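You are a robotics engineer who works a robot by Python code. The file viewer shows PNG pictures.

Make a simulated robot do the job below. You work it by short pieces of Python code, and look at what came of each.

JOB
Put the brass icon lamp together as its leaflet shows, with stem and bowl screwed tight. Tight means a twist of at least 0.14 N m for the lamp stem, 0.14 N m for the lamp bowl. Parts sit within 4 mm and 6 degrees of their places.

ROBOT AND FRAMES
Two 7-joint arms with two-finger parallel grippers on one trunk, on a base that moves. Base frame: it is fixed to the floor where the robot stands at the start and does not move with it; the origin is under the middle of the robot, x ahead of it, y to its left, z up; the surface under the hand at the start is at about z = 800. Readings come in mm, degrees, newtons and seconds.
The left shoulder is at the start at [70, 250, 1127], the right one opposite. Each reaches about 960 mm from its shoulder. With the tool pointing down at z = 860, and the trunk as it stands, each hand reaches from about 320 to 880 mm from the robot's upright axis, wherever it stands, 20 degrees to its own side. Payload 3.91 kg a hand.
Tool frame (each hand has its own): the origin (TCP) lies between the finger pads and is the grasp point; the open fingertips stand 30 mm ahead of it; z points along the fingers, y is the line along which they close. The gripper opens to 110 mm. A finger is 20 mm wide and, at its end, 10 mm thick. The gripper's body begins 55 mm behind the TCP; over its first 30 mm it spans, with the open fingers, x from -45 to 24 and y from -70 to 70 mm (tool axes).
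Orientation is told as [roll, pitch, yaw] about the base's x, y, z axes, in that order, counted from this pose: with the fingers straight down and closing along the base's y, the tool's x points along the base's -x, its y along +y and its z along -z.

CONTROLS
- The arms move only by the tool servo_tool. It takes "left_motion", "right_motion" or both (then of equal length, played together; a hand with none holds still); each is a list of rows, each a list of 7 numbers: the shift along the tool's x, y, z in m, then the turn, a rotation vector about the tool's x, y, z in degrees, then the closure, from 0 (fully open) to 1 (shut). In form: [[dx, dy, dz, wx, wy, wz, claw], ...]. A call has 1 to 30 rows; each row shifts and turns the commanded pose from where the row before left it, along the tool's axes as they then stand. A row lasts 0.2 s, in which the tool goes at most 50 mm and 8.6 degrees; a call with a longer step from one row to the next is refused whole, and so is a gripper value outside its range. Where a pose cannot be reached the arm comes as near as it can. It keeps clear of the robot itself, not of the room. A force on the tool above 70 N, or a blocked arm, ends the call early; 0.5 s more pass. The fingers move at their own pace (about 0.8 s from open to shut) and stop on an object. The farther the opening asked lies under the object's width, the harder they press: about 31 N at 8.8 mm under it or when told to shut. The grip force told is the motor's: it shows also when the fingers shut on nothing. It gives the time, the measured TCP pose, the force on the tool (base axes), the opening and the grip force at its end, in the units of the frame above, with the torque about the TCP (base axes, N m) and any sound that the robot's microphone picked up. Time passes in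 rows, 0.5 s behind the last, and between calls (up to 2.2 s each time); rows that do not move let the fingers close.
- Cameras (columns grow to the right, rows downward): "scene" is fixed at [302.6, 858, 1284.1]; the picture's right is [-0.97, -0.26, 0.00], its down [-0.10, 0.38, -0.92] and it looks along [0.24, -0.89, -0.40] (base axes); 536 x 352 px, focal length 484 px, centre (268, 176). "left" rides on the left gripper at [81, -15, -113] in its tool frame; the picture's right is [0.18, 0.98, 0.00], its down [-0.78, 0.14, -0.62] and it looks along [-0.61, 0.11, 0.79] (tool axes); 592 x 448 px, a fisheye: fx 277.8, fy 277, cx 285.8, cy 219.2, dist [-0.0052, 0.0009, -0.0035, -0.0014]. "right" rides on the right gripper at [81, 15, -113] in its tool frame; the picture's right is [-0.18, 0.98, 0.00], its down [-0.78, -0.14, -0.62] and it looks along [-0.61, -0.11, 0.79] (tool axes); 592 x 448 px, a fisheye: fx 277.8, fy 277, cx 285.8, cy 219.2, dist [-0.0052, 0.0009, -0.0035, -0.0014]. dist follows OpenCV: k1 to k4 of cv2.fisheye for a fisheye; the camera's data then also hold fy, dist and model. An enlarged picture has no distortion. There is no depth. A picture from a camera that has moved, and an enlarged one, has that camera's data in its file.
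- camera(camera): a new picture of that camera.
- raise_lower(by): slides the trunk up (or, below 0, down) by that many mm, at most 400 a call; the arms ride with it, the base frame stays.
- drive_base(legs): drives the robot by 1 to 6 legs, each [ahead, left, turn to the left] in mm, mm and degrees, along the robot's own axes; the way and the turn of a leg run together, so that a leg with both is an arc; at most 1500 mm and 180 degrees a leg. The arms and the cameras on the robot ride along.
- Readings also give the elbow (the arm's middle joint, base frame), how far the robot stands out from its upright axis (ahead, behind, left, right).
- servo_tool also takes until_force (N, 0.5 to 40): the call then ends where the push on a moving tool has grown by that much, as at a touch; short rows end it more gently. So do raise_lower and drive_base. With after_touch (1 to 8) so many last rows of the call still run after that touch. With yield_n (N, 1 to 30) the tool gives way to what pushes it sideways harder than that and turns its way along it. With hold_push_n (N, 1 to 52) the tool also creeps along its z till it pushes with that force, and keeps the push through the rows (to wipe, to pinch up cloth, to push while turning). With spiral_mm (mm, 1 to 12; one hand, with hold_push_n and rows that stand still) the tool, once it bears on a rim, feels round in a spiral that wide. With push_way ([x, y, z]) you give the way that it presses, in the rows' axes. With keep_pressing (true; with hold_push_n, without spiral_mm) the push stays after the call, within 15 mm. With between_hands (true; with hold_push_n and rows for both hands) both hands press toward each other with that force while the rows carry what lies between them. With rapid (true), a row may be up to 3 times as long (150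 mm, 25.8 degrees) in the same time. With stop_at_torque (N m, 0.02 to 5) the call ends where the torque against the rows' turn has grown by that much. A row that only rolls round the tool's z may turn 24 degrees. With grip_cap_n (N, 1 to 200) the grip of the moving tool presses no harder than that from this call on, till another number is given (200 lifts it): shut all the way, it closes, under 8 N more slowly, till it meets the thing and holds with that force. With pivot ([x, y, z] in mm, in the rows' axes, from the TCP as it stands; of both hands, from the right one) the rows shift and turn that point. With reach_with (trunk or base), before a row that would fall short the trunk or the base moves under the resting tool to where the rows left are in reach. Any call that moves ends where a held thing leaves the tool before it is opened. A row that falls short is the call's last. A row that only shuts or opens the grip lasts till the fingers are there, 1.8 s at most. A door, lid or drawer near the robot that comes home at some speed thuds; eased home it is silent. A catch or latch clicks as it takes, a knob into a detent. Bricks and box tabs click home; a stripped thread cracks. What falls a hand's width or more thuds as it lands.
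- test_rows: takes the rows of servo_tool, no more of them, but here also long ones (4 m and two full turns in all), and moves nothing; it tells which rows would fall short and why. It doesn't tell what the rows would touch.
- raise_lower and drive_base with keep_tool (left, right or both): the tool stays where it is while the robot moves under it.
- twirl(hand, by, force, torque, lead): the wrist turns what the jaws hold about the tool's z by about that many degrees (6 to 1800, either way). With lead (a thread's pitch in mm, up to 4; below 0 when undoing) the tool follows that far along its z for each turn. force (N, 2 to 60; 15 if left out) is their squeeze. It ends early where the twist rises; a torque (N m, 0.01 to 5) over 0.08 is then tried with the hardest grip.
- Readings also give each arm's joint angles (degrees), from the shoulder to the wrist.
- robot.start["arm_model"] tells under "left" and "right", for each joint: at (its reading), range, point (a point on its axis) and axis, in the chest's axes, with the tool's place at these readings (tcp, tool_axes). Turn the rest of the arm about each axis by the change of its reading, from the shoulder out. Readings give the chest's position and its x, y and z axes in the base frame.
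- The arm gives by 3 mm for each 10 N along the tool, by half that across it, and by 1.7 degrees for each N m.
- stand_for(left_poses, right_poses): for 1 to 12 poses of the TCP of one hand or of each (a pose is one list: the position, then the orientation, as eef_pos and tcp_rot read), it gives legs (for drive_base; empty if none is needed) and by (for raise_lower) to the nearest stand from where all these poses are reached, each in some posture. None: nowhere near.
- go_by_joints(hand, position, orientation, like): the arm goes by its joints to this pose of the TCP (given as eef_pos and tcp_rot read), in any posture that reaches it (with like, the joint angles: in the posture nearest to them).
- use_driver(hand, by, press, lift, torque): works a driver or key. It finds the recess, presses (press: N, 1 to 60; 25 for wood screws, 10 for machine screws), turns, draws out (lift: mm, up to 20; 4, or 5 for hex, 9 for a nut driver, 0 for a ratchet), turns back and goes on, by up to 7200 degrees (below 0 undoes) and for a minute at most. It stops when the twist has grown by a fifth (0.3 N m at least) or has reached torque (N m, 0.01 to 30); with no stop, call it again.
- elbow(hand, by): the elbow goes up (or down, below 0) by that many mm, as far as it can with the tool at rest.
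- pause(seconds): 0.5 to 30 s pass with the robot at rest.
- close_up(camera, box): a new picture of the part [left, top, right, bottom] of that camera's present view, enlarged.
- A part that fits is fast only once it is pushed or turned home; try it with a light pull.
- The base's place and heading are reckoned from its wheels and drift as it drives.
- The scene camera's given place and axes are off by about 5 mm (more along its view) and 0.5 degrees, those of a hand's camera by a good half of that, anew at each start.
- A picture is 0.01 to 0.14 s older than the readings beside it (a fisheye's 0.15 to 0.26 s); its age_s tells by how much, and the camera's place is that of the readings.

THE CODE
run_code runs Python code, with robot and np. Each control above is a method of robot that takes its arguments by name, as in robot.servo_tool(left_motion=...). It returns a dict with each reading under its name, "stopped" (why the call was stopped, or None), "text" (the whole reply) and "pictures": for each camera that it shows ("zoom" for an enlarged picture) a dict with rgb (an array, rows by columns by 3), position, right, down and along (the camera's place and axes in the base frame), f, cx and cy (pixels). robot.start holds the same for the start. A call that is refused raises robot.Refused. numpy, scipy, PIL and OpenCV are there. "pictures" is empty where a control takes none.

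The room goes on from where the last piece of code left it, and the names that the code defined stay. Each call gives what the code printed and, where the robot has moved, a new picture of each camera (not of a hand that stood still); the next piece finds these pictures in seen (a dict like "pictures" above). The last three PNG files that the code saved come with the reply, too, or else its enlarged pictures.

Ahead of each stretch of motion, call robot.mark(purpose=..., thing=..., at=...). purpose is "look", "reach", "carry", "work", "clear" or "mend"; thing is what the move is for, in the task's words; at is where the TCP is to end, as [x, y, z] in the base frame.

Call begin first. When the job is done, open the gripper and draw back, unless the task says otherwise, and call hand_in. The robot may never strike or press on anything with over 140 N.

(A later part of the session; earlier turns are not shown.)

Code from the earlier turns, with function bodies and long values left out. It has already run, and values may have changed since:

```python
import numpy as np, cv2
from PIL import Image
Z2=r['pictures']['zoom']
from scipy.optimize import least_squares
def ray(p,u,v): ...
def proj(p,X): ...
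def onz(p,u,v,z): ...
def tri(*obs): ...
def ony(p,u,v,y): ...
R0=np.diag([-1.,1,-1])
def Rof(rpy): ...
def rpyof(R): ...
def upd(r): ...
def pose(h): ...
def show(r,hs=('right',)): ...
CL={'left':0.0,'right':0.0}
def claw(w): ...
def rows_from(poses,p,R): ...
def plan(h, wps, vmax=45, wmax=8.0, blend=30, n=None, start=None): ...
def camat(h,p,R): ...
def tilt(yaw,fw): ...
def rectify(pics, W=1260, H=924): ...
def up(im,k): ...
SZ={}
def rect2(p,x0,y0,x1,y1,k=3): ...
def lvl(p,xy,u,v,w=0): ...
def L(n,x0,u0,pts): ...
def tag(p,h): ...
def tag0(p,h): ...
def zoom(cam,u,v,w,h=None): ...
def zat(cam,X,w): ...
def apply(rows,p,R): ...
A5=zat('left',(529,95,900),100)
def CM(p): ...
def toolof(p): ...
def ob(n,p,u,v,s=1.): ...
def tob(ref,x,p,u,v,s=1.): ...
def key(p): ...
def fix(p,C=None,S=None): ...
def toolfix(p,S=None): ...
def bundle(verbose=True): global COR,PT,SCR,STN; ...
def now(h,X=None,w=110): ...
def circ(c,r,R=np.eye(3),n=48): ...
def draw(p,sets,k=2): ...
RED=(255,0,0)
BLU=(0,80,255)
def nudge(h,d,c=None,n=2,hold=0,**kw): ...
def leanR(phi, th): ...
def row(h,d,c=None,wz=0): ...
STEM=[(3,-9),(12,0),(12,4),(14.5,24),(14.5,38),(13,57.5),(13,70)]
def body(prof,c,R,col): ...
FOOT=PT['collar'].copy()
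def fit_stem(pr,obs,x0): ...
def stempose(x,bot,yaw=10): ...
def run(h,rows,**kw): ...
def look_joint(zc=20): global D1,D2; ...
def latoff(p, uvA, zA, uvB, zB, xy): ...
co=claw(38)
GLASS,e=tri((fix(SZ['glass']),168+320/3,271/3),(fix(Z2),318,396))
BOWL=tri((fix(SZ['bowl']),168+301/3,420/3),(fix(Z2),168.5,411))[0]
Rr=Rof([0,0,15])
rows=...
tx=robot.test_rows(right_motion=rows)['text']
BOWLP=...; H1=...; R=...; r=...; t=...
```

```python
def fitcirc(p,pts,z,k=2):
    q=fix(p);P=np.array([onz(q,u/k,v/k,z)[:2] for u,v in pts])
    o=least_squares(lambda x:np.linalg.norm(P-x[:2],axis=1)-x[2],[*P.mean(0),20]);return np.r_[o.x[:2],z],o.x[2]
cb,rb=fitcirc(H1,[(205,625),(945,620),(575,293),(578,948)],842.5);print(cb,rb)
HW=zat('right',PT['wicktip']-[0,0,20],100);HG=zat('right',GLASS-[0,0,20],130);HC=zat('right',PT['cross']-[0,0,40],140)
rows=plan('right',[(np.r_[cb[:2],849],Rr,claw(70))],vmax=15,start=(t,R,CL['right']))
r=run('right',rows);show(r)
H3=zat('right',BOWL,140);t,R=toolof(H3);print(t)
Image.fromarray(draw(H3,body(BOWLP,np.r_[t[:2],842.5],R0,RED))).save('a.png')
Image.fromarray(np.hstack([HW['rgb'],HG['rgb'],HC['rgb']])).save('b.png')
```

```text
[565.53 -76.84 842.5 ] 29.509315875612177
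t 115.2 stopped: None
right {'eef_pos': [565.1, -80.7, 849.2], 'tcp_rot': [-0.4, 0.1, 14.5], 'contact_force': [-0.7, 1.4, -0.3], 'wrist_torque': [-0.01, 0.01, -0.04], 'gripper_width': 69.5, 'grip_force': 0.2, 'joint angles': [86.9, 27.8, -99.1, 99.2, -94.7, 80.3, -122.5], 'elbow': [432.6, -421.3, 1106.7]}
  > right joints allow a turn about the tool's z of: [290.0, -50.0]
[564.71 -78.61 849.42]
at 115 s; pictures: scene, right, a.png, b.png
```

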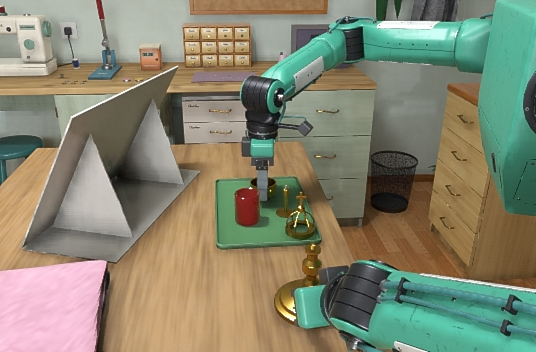

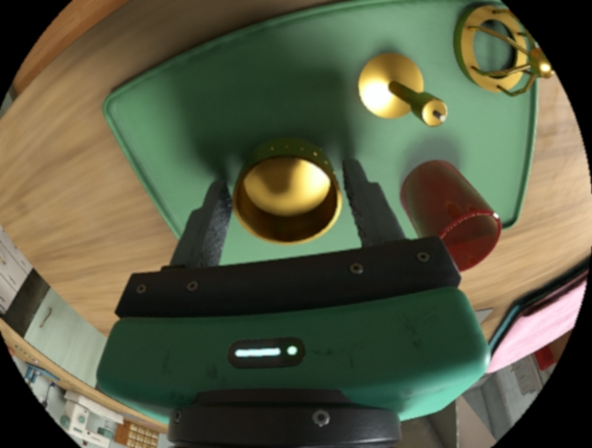

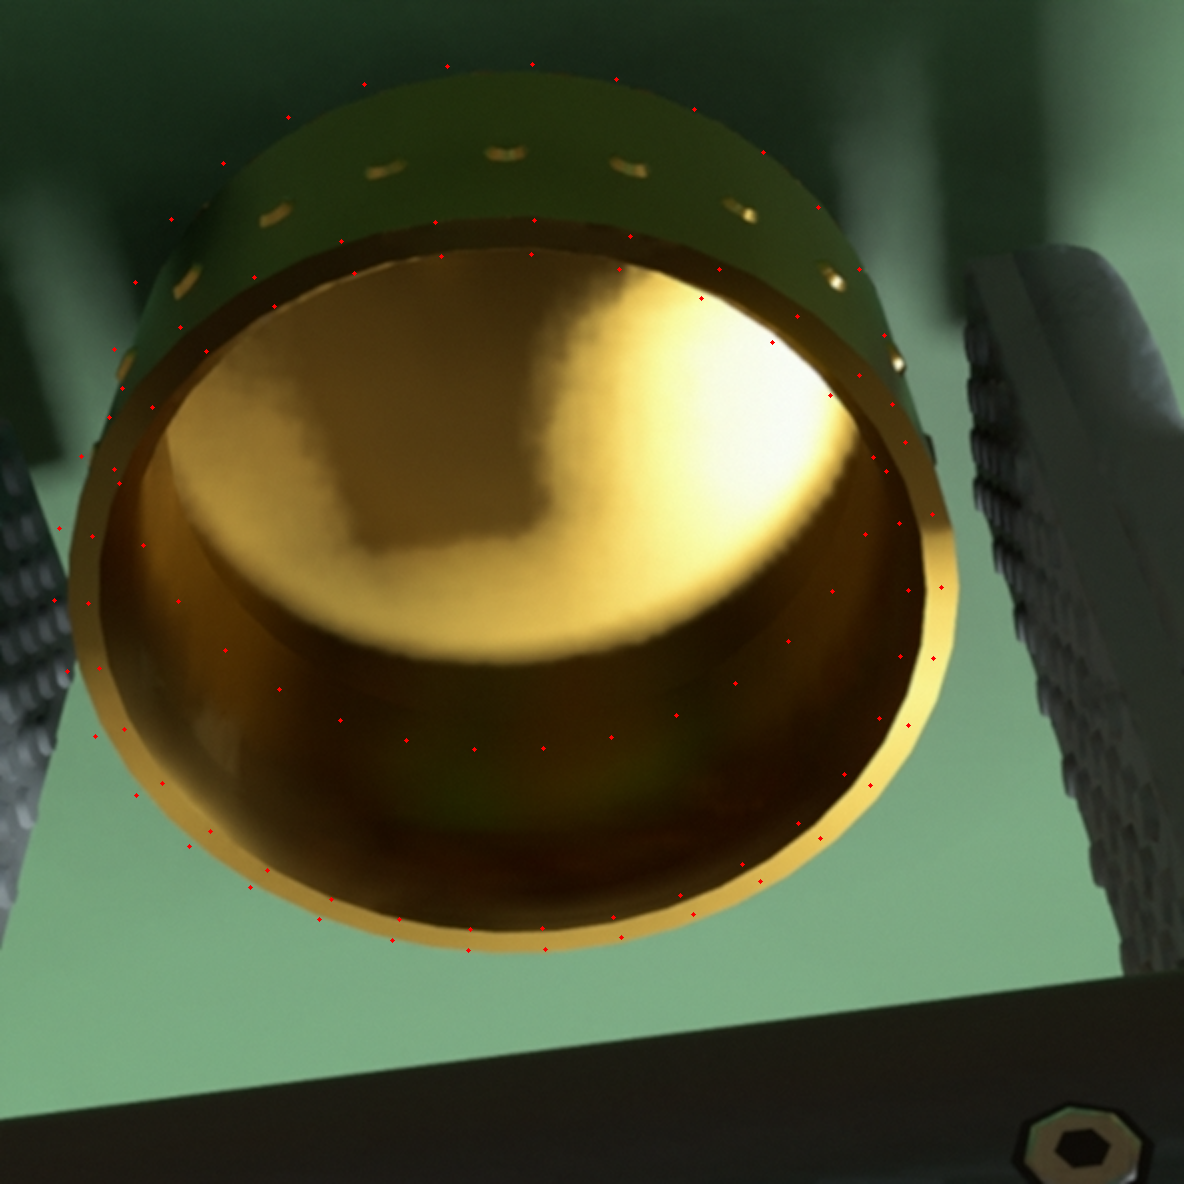

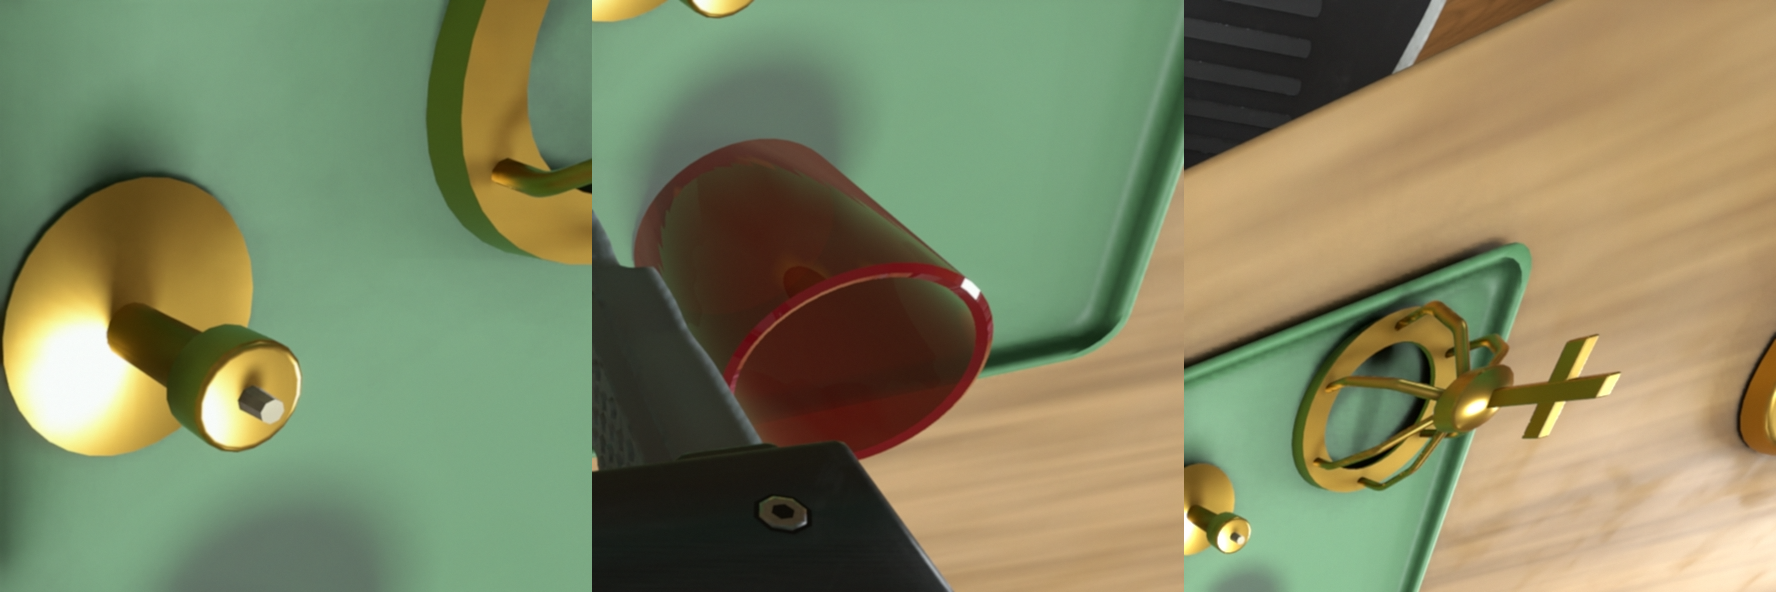

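```python
r=run('right',[row('right',R[:,1]*.8,claw(64)),row('right',[0,0,0],1.),row('right',[0,0,0],1.)]);show(r)
H4=now('right',w=150);w0=r['right_gripper_width']
robot.mark(purpose='carry',thing='lamp bowl',at=[397,251,955])
t,R=toolof(H4);t=(t+pose('right')[0])/2;print(t)
rows=plan('right',[(t+[0,0,110],None,None),(np.r_[FOOT[:2],995],Rr,None),(np.r_[FOOT[:2],964],None,None)],vmax=38,blend=28,start=(t,R,1.))
print(len(rows),robot.test_rows(right_motion=rows)['text'])
if 55<w0<61:
    r=run('right',rows[:3]);show(r)
    if abs(r['right_gripper_width']-w0)<1:
        r=run('right',rows[3:]);show(r,('right','left'))
TOP=FOOT+[0,0,70]
BOWLP=[(29.5,0),(27.4,0),(29.5,24),(16,40)]
def look_bowl(dz=7):
    global H5,H6
    H5=now('right',w=150);t,R=toolof(H5);print(t,rpyof(R));H6=zat('scene',TOP+[0,0,10],84)
    Image.fromarray(draw(H5,body(BOWLP,t+R@[0,0,dz],R,BLU)+[(circ(FOOT,14),RED),(circ(FOOT-[0,0,17.5],45.5),RED)])).save('a.png')
    Image.fromarray(draw(H6,body(BOWLP,np.r_[FOOT[:2],t[2]-dz],R0,RED),3)).save('b.png')
look_bowl()
Image.fromarray(np.hstack([H4['rgb'],H5['rgb']])).save('c.png')
```

```text
t 116.4 stopped: None
right {'eef_pos': [564.8, -79.0, 849.1], 'tcp_rot': [-0.3, 0.1, 14.5], 'contact_force': [0.8, 0.3, 2.4], 'wrist_torque': [-0.03, -0.05, -0.01], 'gripper_width': 58.5, 'grip_force': 30.8, 'joint angles': [86.8, 27.8, -99.1, 99.2, -94.7, 80.2, -122.4], 'elbow': [431.4, -418.5, 1106.6]}
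  > right joints allow a turn about the tool's z of: [290.0, -50.0]
[565.3  -79.   849.54]
16 every row is in reach
t 117.5 stopped: None
right {'eef_pos': [562.8, -79.0, 927.8], 'tcp_rot': [-0.2, 0.1, 14.5], 'contact_force': [0.8, -0.7, -1.9], 'wrist_torque': [-0.01, -0.01, 0.03], 'gripper_width': 58.5, 'grip_force': 30.8, 'joint angles': [92.5, 28.7, -95.5, 101.2, -88.7, 85.5, -122.2], 'elbow': [431.4, -421.6, 1144.1]}
  > right joints allow a turn about the tool's z of: [290.0, -50.0]
t 120.4 stopped: None
right {'eef_pos': [396.1, 251.8, 962.0], 'tcp_rot': [0.0, -0.3, 14.9], 'contact_force': [0.4, -0.2, -2.4], 'wrist_torque': [-0.02, 0.0, 0.02], 'gripper_width': 58.5, 'grip_force': 31.1, 'joint angles': [96.3, -16.6, -91.9, 84.6, -83.9, 87.0, -94.0], 'elbow': [445.5, -117.4, 1170.5]}
left {'eef_pos': [373.6, 295.1, 843.4], 'tcp_rot': [0.3, -52.6, -63.1], 'contact_force': [-2.2, 0.4, 19.2], 'wrist_torque': [-0.36, 0.03, -0.04], 'gripper_width': 45.3, 'grip_force': 0.3, 'joint angles': [74.4, 94.2, -109.6, 134.0, 111.3, -19.0, -56.0], 'elbow': [58.4, 647.9, 1125.9]}
  > right joints allow a turn about the tool's z of: [270.0, -70.0]
[397.11 252.61 961.43] [-0.09 -0.15 14.92]
at 120 s; pictures: scene, right, a.png, b.png, c.png
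```

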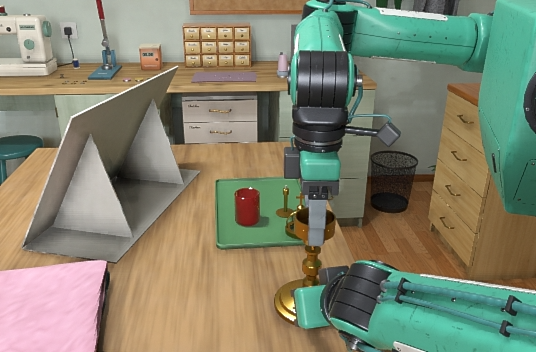

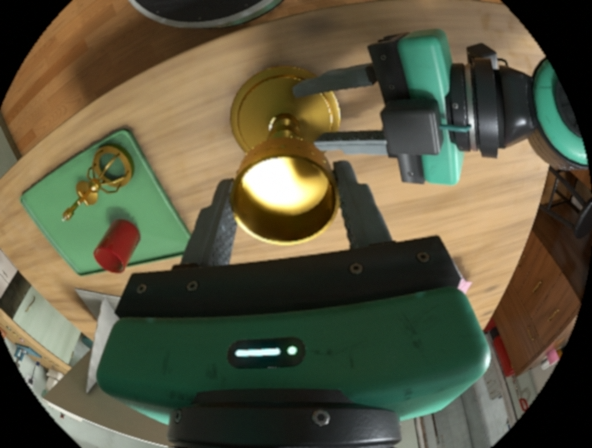

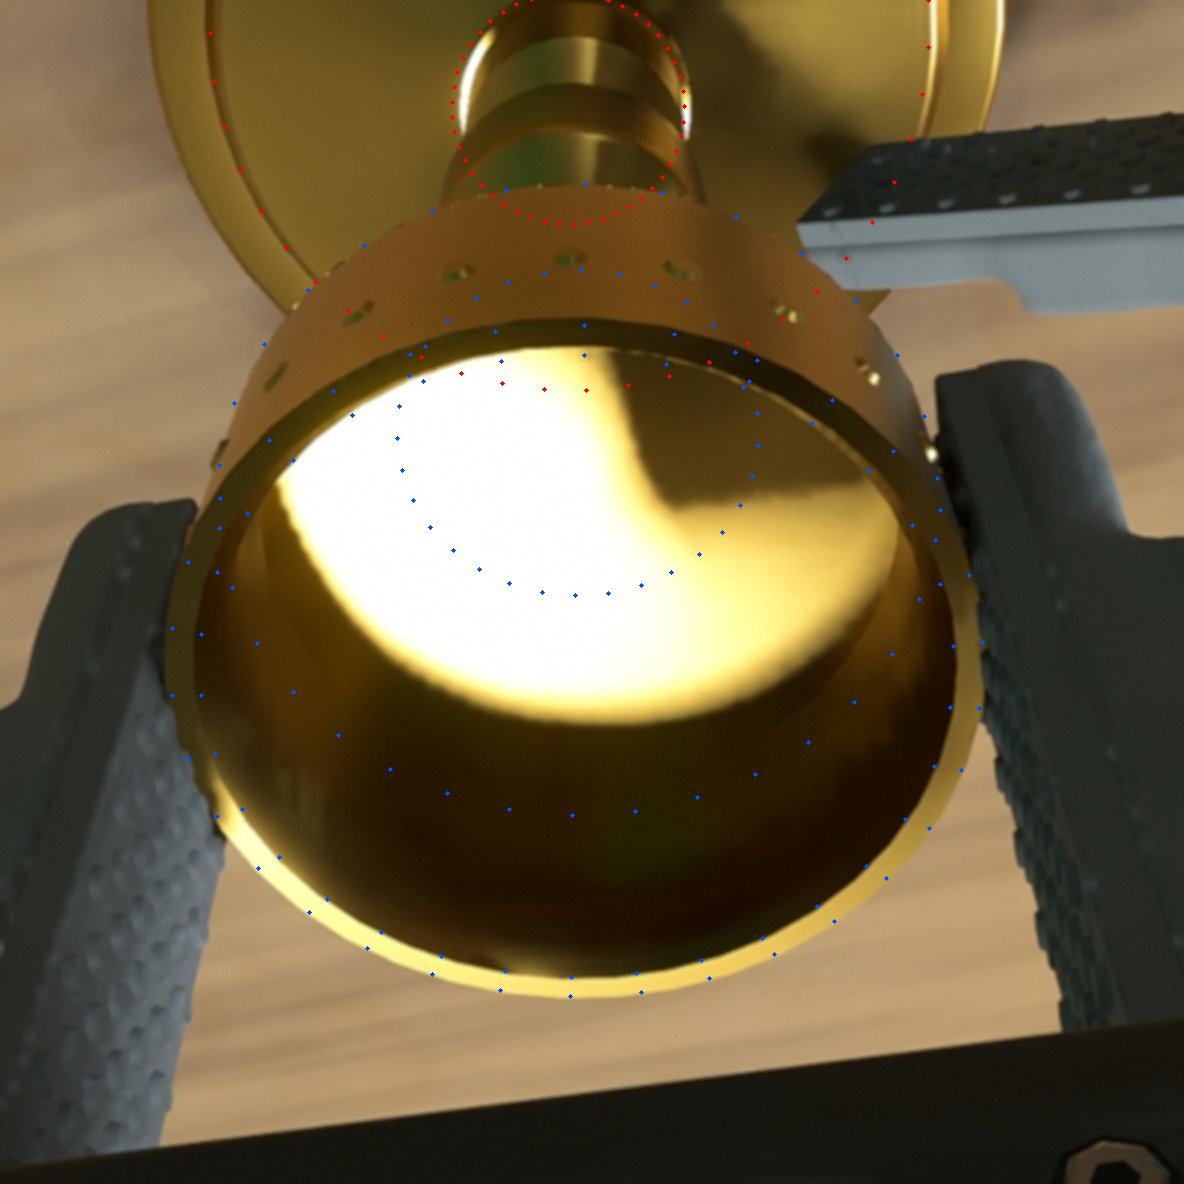

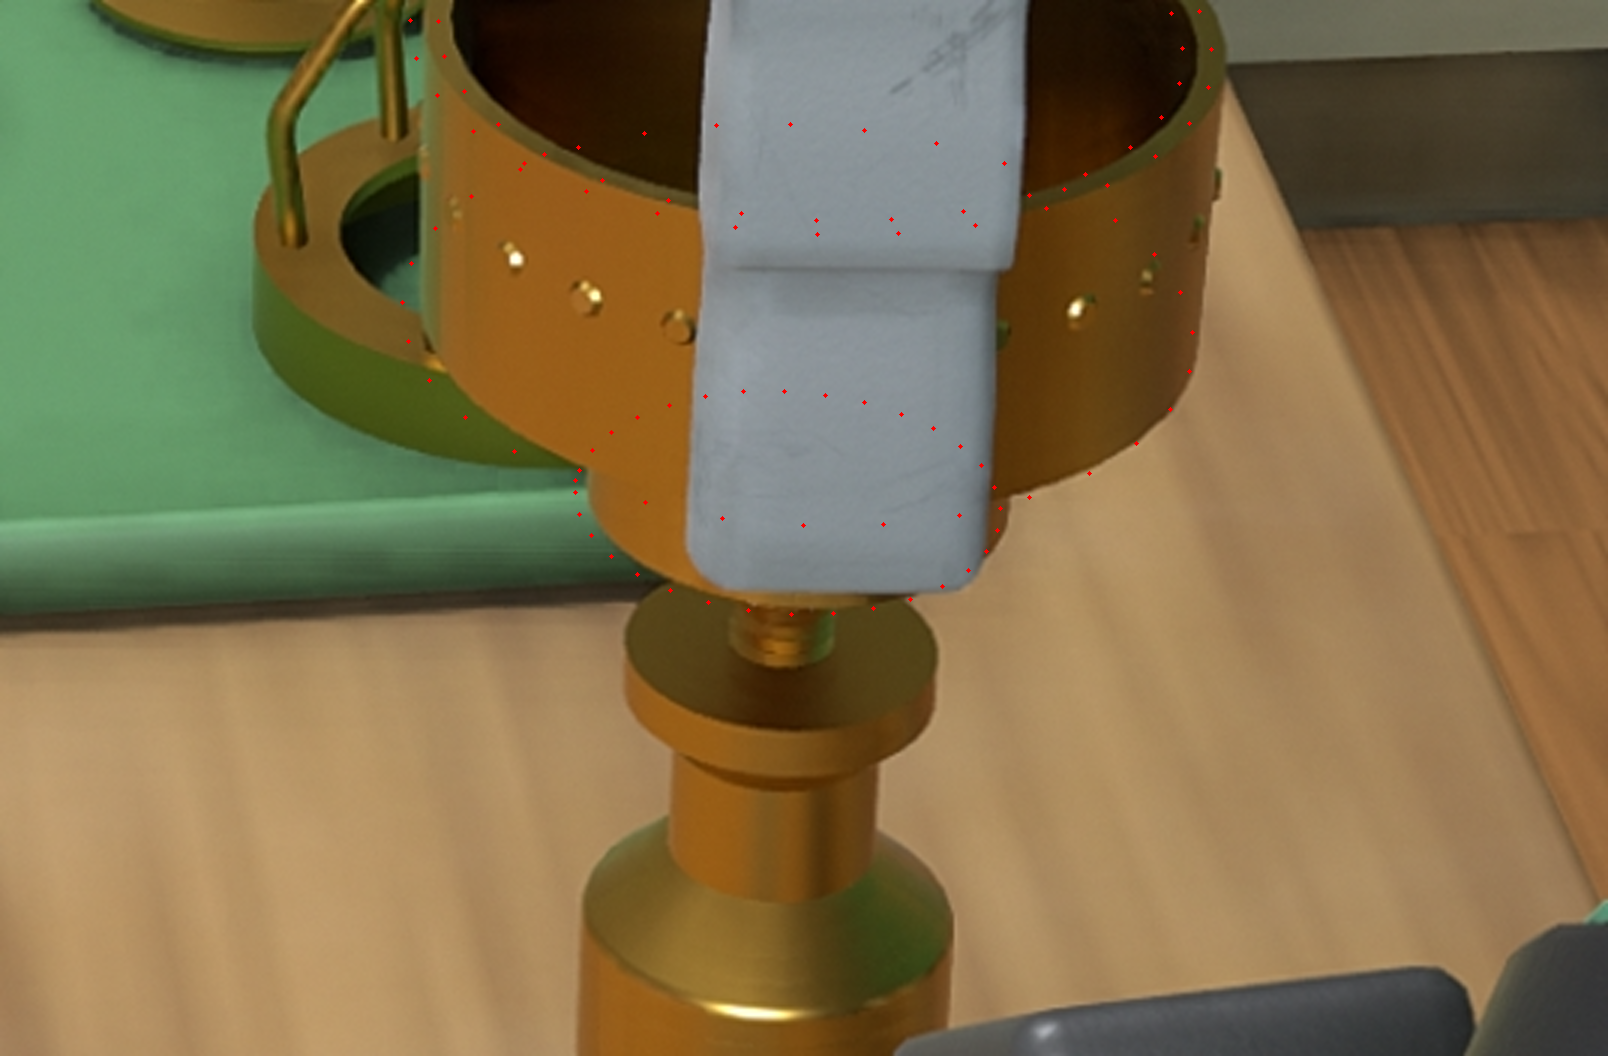

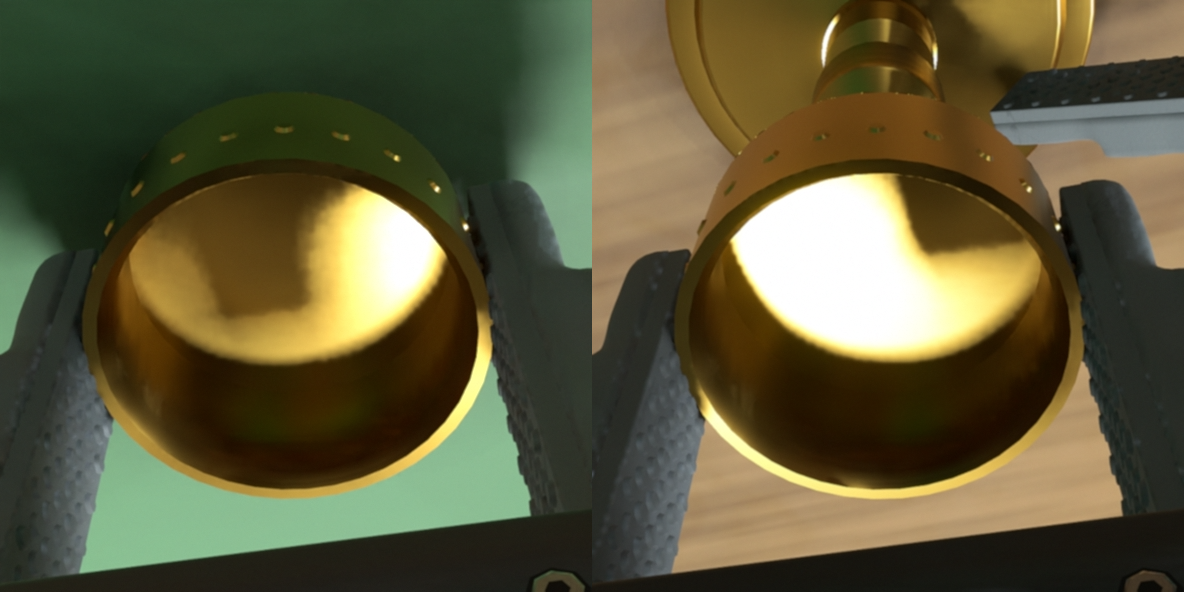

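```python
r=run('right',[row('right',[.9,-.7,-1.0])]+[row('right',[0,0,-1.1])]*11,until_force=4);show(r)
look_bowl()
```

```text
t 123.0 stopped: stopped in row 10 (right hand): the force on the tool changed by as much as was asked; the commanded pose now lies on the row's line, as far along as the tool got
right {'eef_pos': [397.8, 250.9, 955.4], 'tcp_rot': [-0.1, -0.3, 14.9], 'contact_force': [1.9, 0.1, -0.5], 'wrist_torque': [-0.04, -0.04, 0.01], 'gripper_width': 58.5, 'grip_force': 30.7, 'joint angles': [95.8, -16.5, -92.5, 84.9, -84.4, 86.5, -93.8], 'elbow': [443.9, -117.9, 1169.6]}
  > right joints allow a turn about the tool's z of: [270.0, -70.0]
  > stopped in row 10 (right hand): the force on the tool changed by as much as was asked; the commanded pose now lies on the row's line, as far along as the tool got
[398.33 252.13 954.09] [-0.13 -0.25 14.89]
at 123 s; pictures: scene, right, a.png, b.png
```

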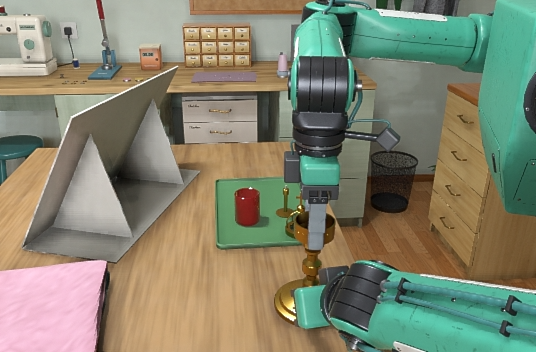

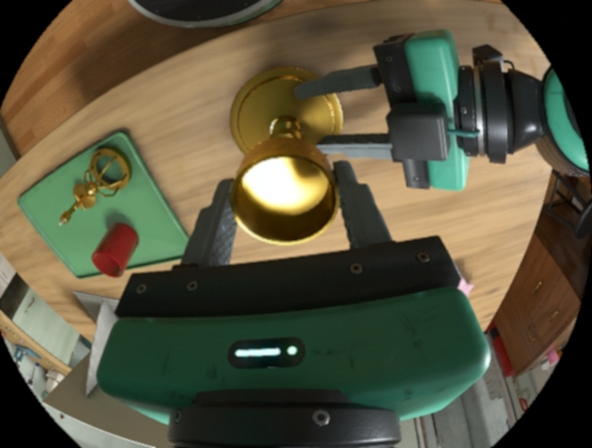

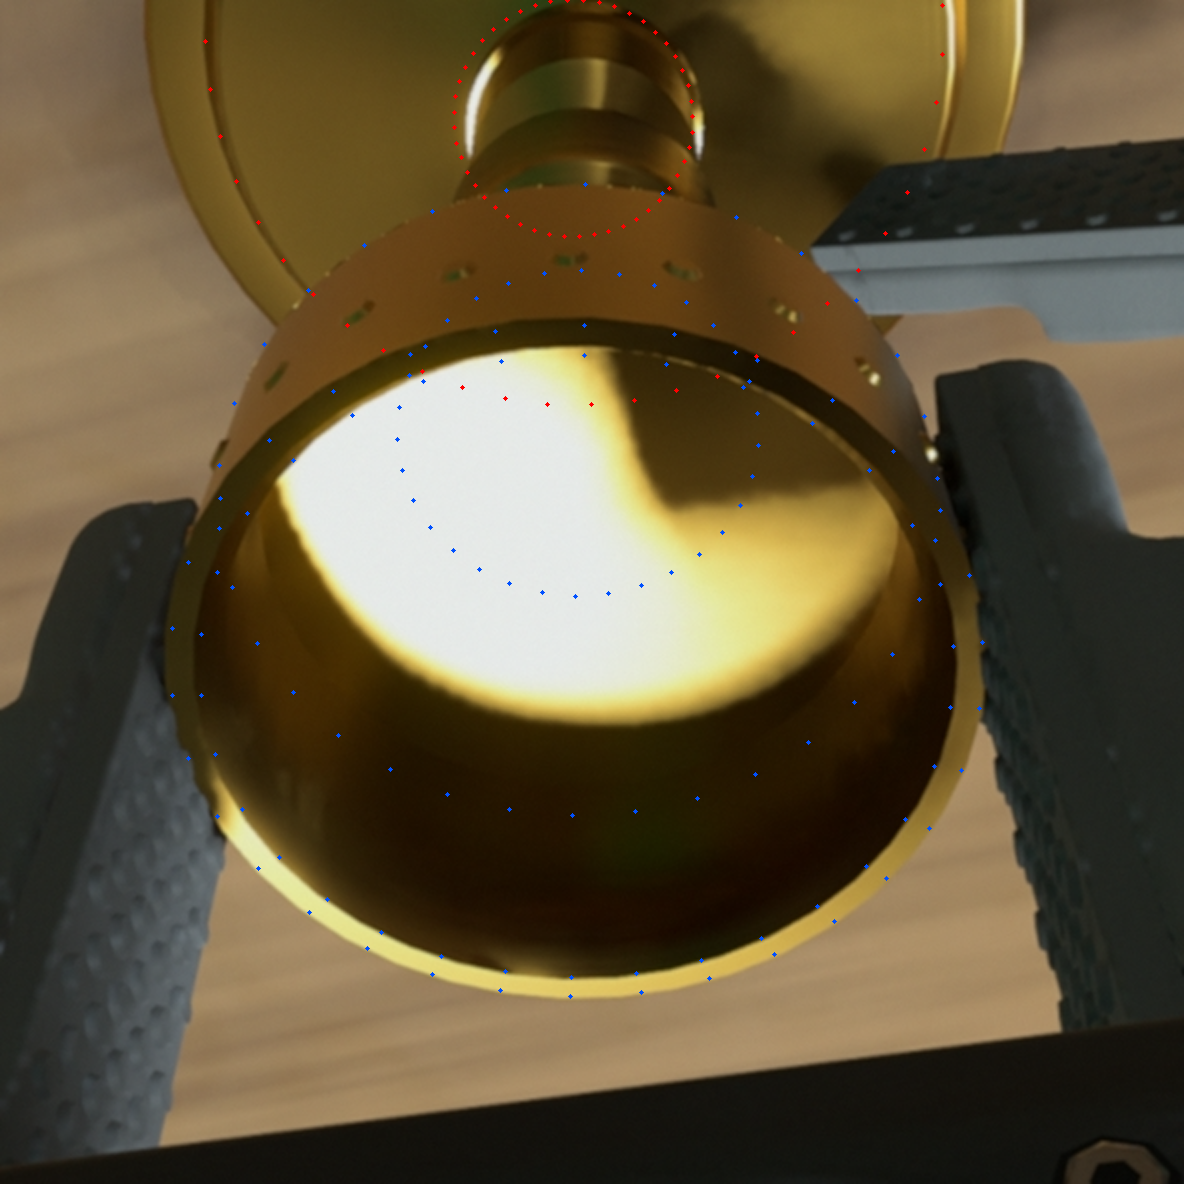

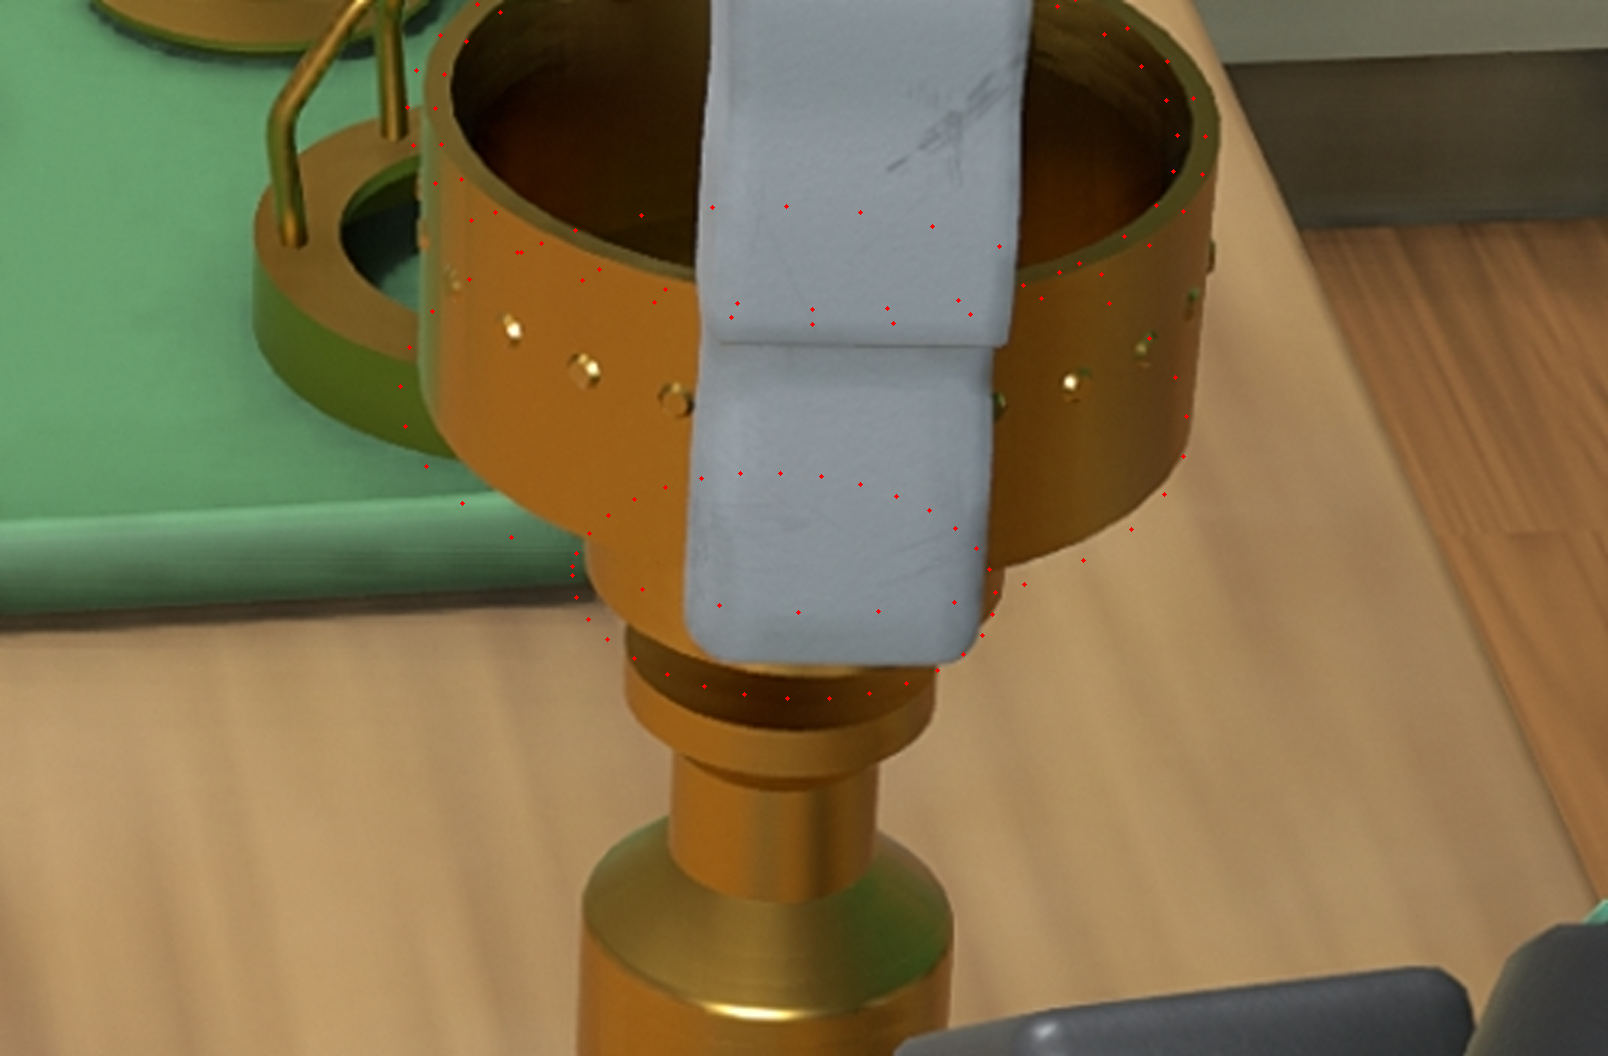

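```python
robot.mark(purpose='work',thing='lamp bowl',at=[398,251,949])
r=run('right',[row('right',[.35,.1,0])]*2+[row('right',[0,0,0])]*4,hold_push_n=4);show(r)
look_bowl()
```

```text
t 124.4 stopped: None
right {'eef_pos': [398.3, 250.9, 953.2], 'tcp_rot': [-0.4, -0.3, 14.9], 'contact_force': [1.8, -2.2, 4.4], 'wrist_torque': [-0.08, -0.06, -0.03], 'gripper_width': 58.5, 'grip_force': 31.8, 'joint angles': [95.7, -16.6, -92.7, 84.6, -84.5, 86.4, -93.9], 'elbow': [446.0, -115.1, 1168.2]}
  > right joints allow a turn about the tool's z of: [270.0, -70.0]
[399.15 252.91 951.97] [-0.26 -0.28 14.96]
at 124 s; pictures: scene, a.png, b.png
```

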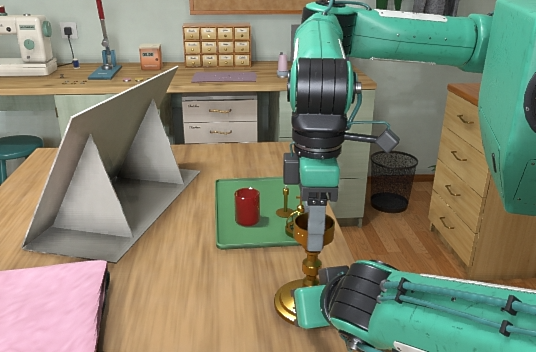

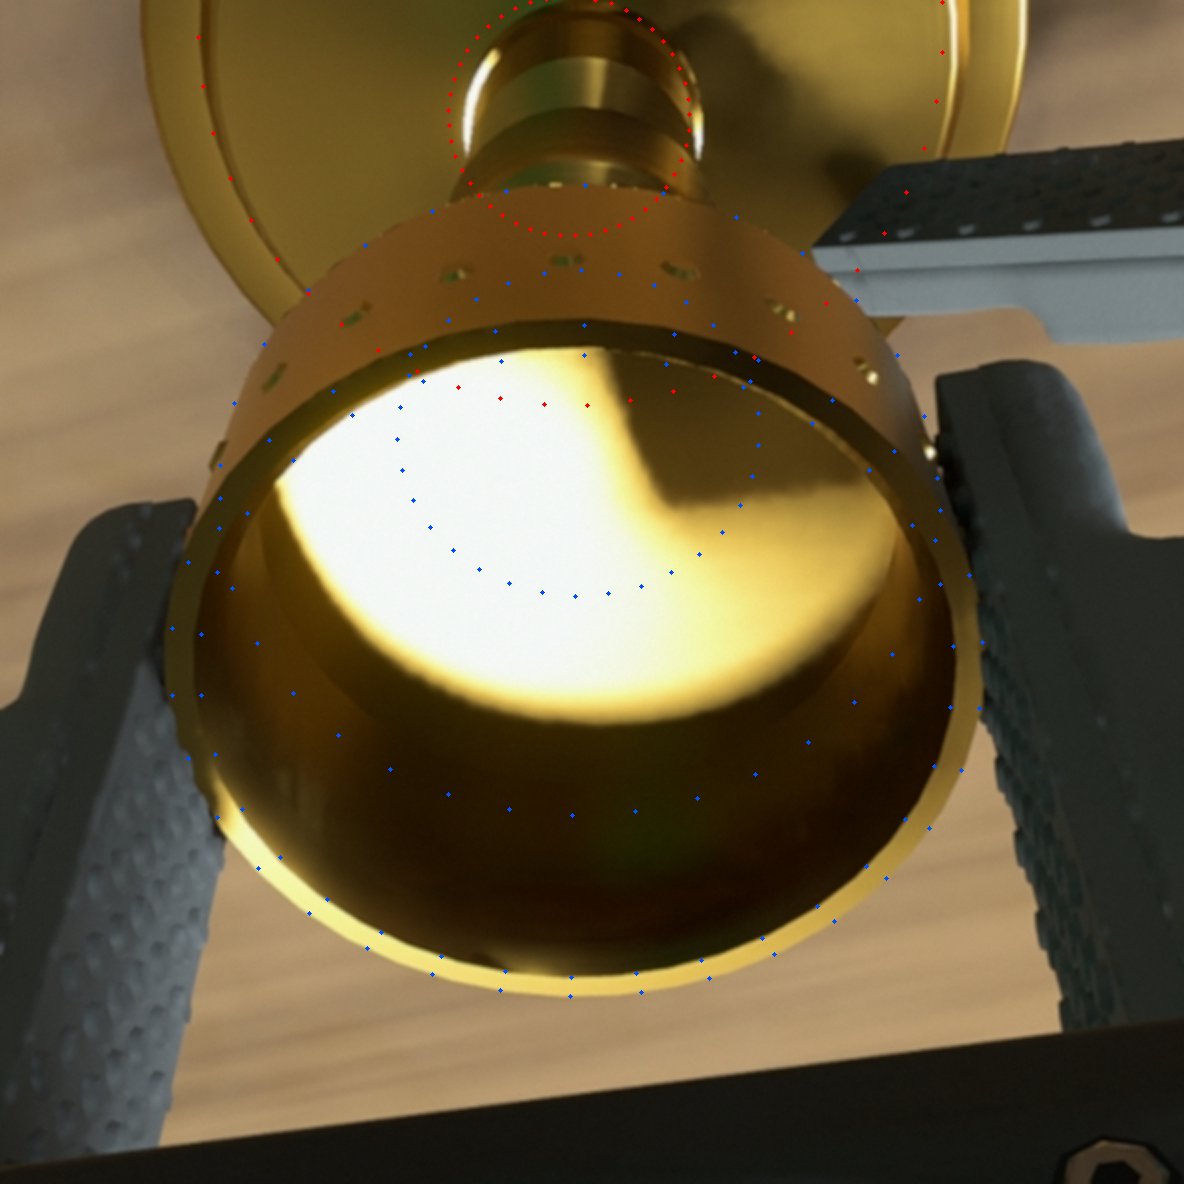

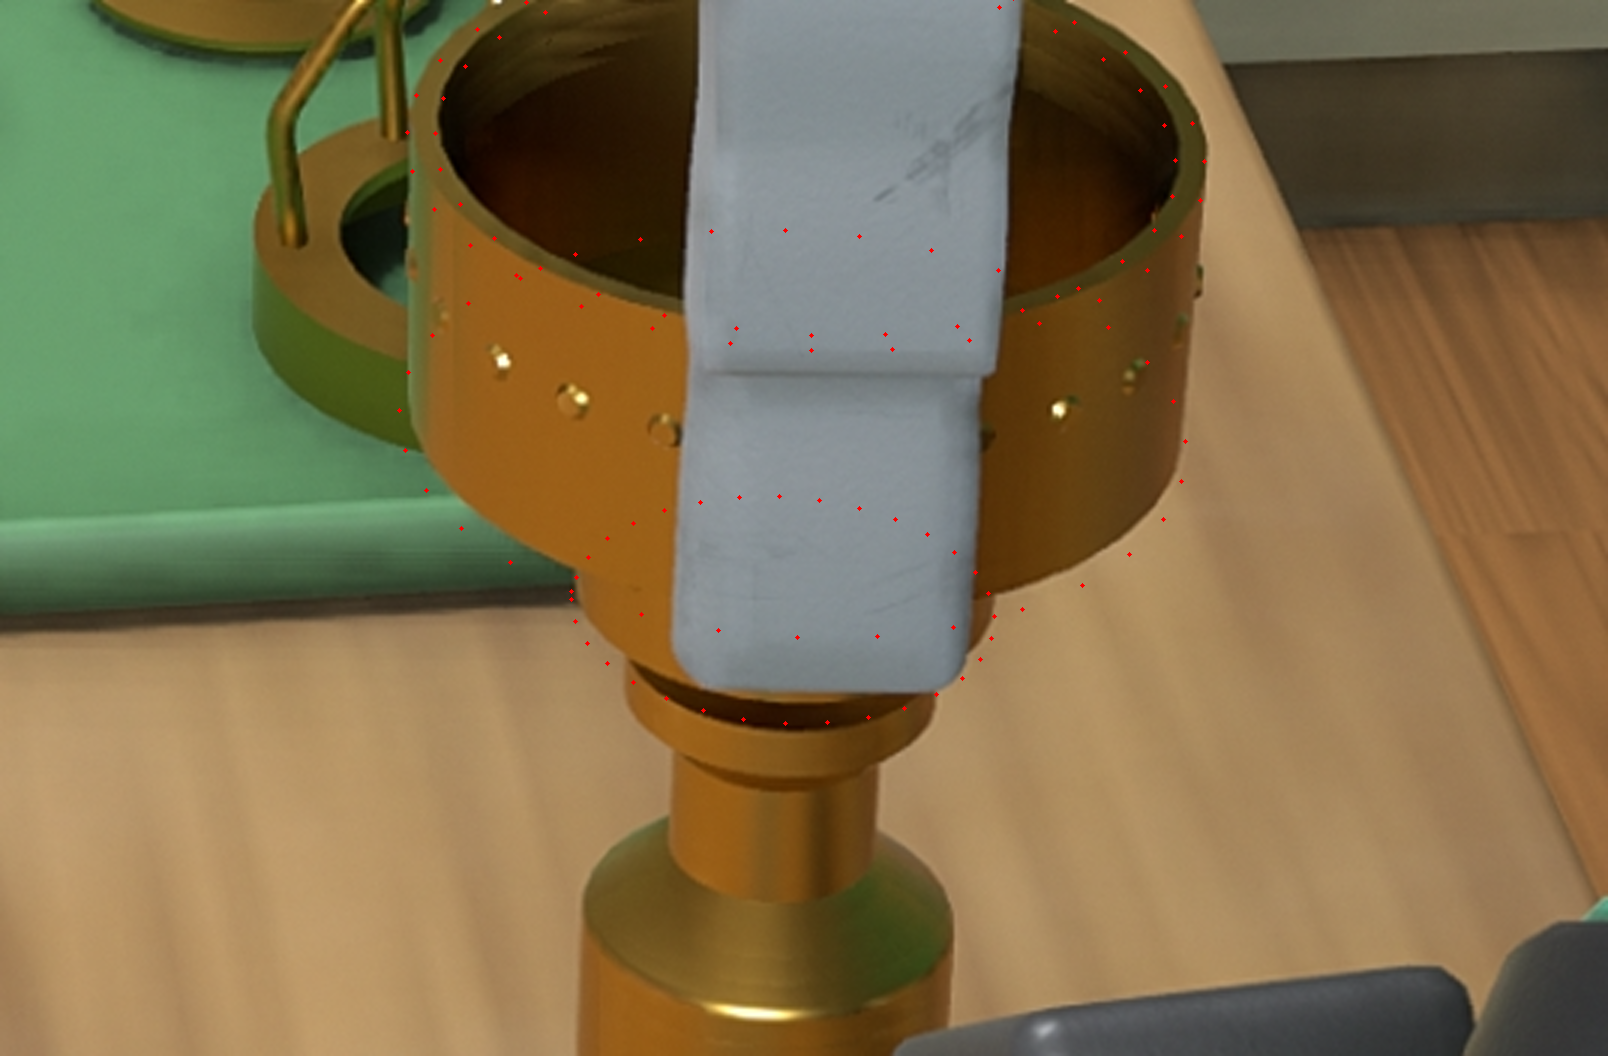

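```python
rows=[[0,0,0,0,0,a,1.] for a in [6,12]+[17]*13+[10,4]]
print(robot.test_rows(right_motion=rows)['text'])
r=run('right',rows,hold_push_n=4,stop_at_torque=0.15,pivot=[.4,-.2,0]);show(r,('right','left'))
look_bowl(6)
```

```text
every row is in reach
t 128.3 stopped: None
right {'eef_pos': [397.3, 252.0, 952.1], 'tcp_rot': [-0.2, -0.1, 122.0], 'contact_force': [0.2, 2.4, 2.7], 'wrist_torque': [-0.02, -0.06, 0.06], 'gripper_width': 58.5, 'grip_force': 31.2, 'joint angles': [107.4, -17.9, -102.6, 85.0, -71.5, 73.9, 156.5], 'elbow': [427.9, -108.2, 1236.8]}
left {'eef_pos': [373.6, 295.1, 843.4], 'tcp_rot': [0.3, -52.6, -63.1], 'contact_force': [-2.0, 0.2, 18.8], 'wrist_torque': [-0.35, 0.04, 0.02], 'gripper_width': 45.0, 'grip_force': 0.8, 'joint angles': [74.4, 94.1, -109.6, 134.0, 111.3, -19.0, -56.0], 'elbow': [59.0, 651.3, 1124.8]}
  > right joints allow a turn about the tool's z of: [20.0, -330.0]
[396.89 252.   951.63] [ -0.1   -0.22 122.06]
at 128 s; pictures: scene, right, a.png, b.png
```

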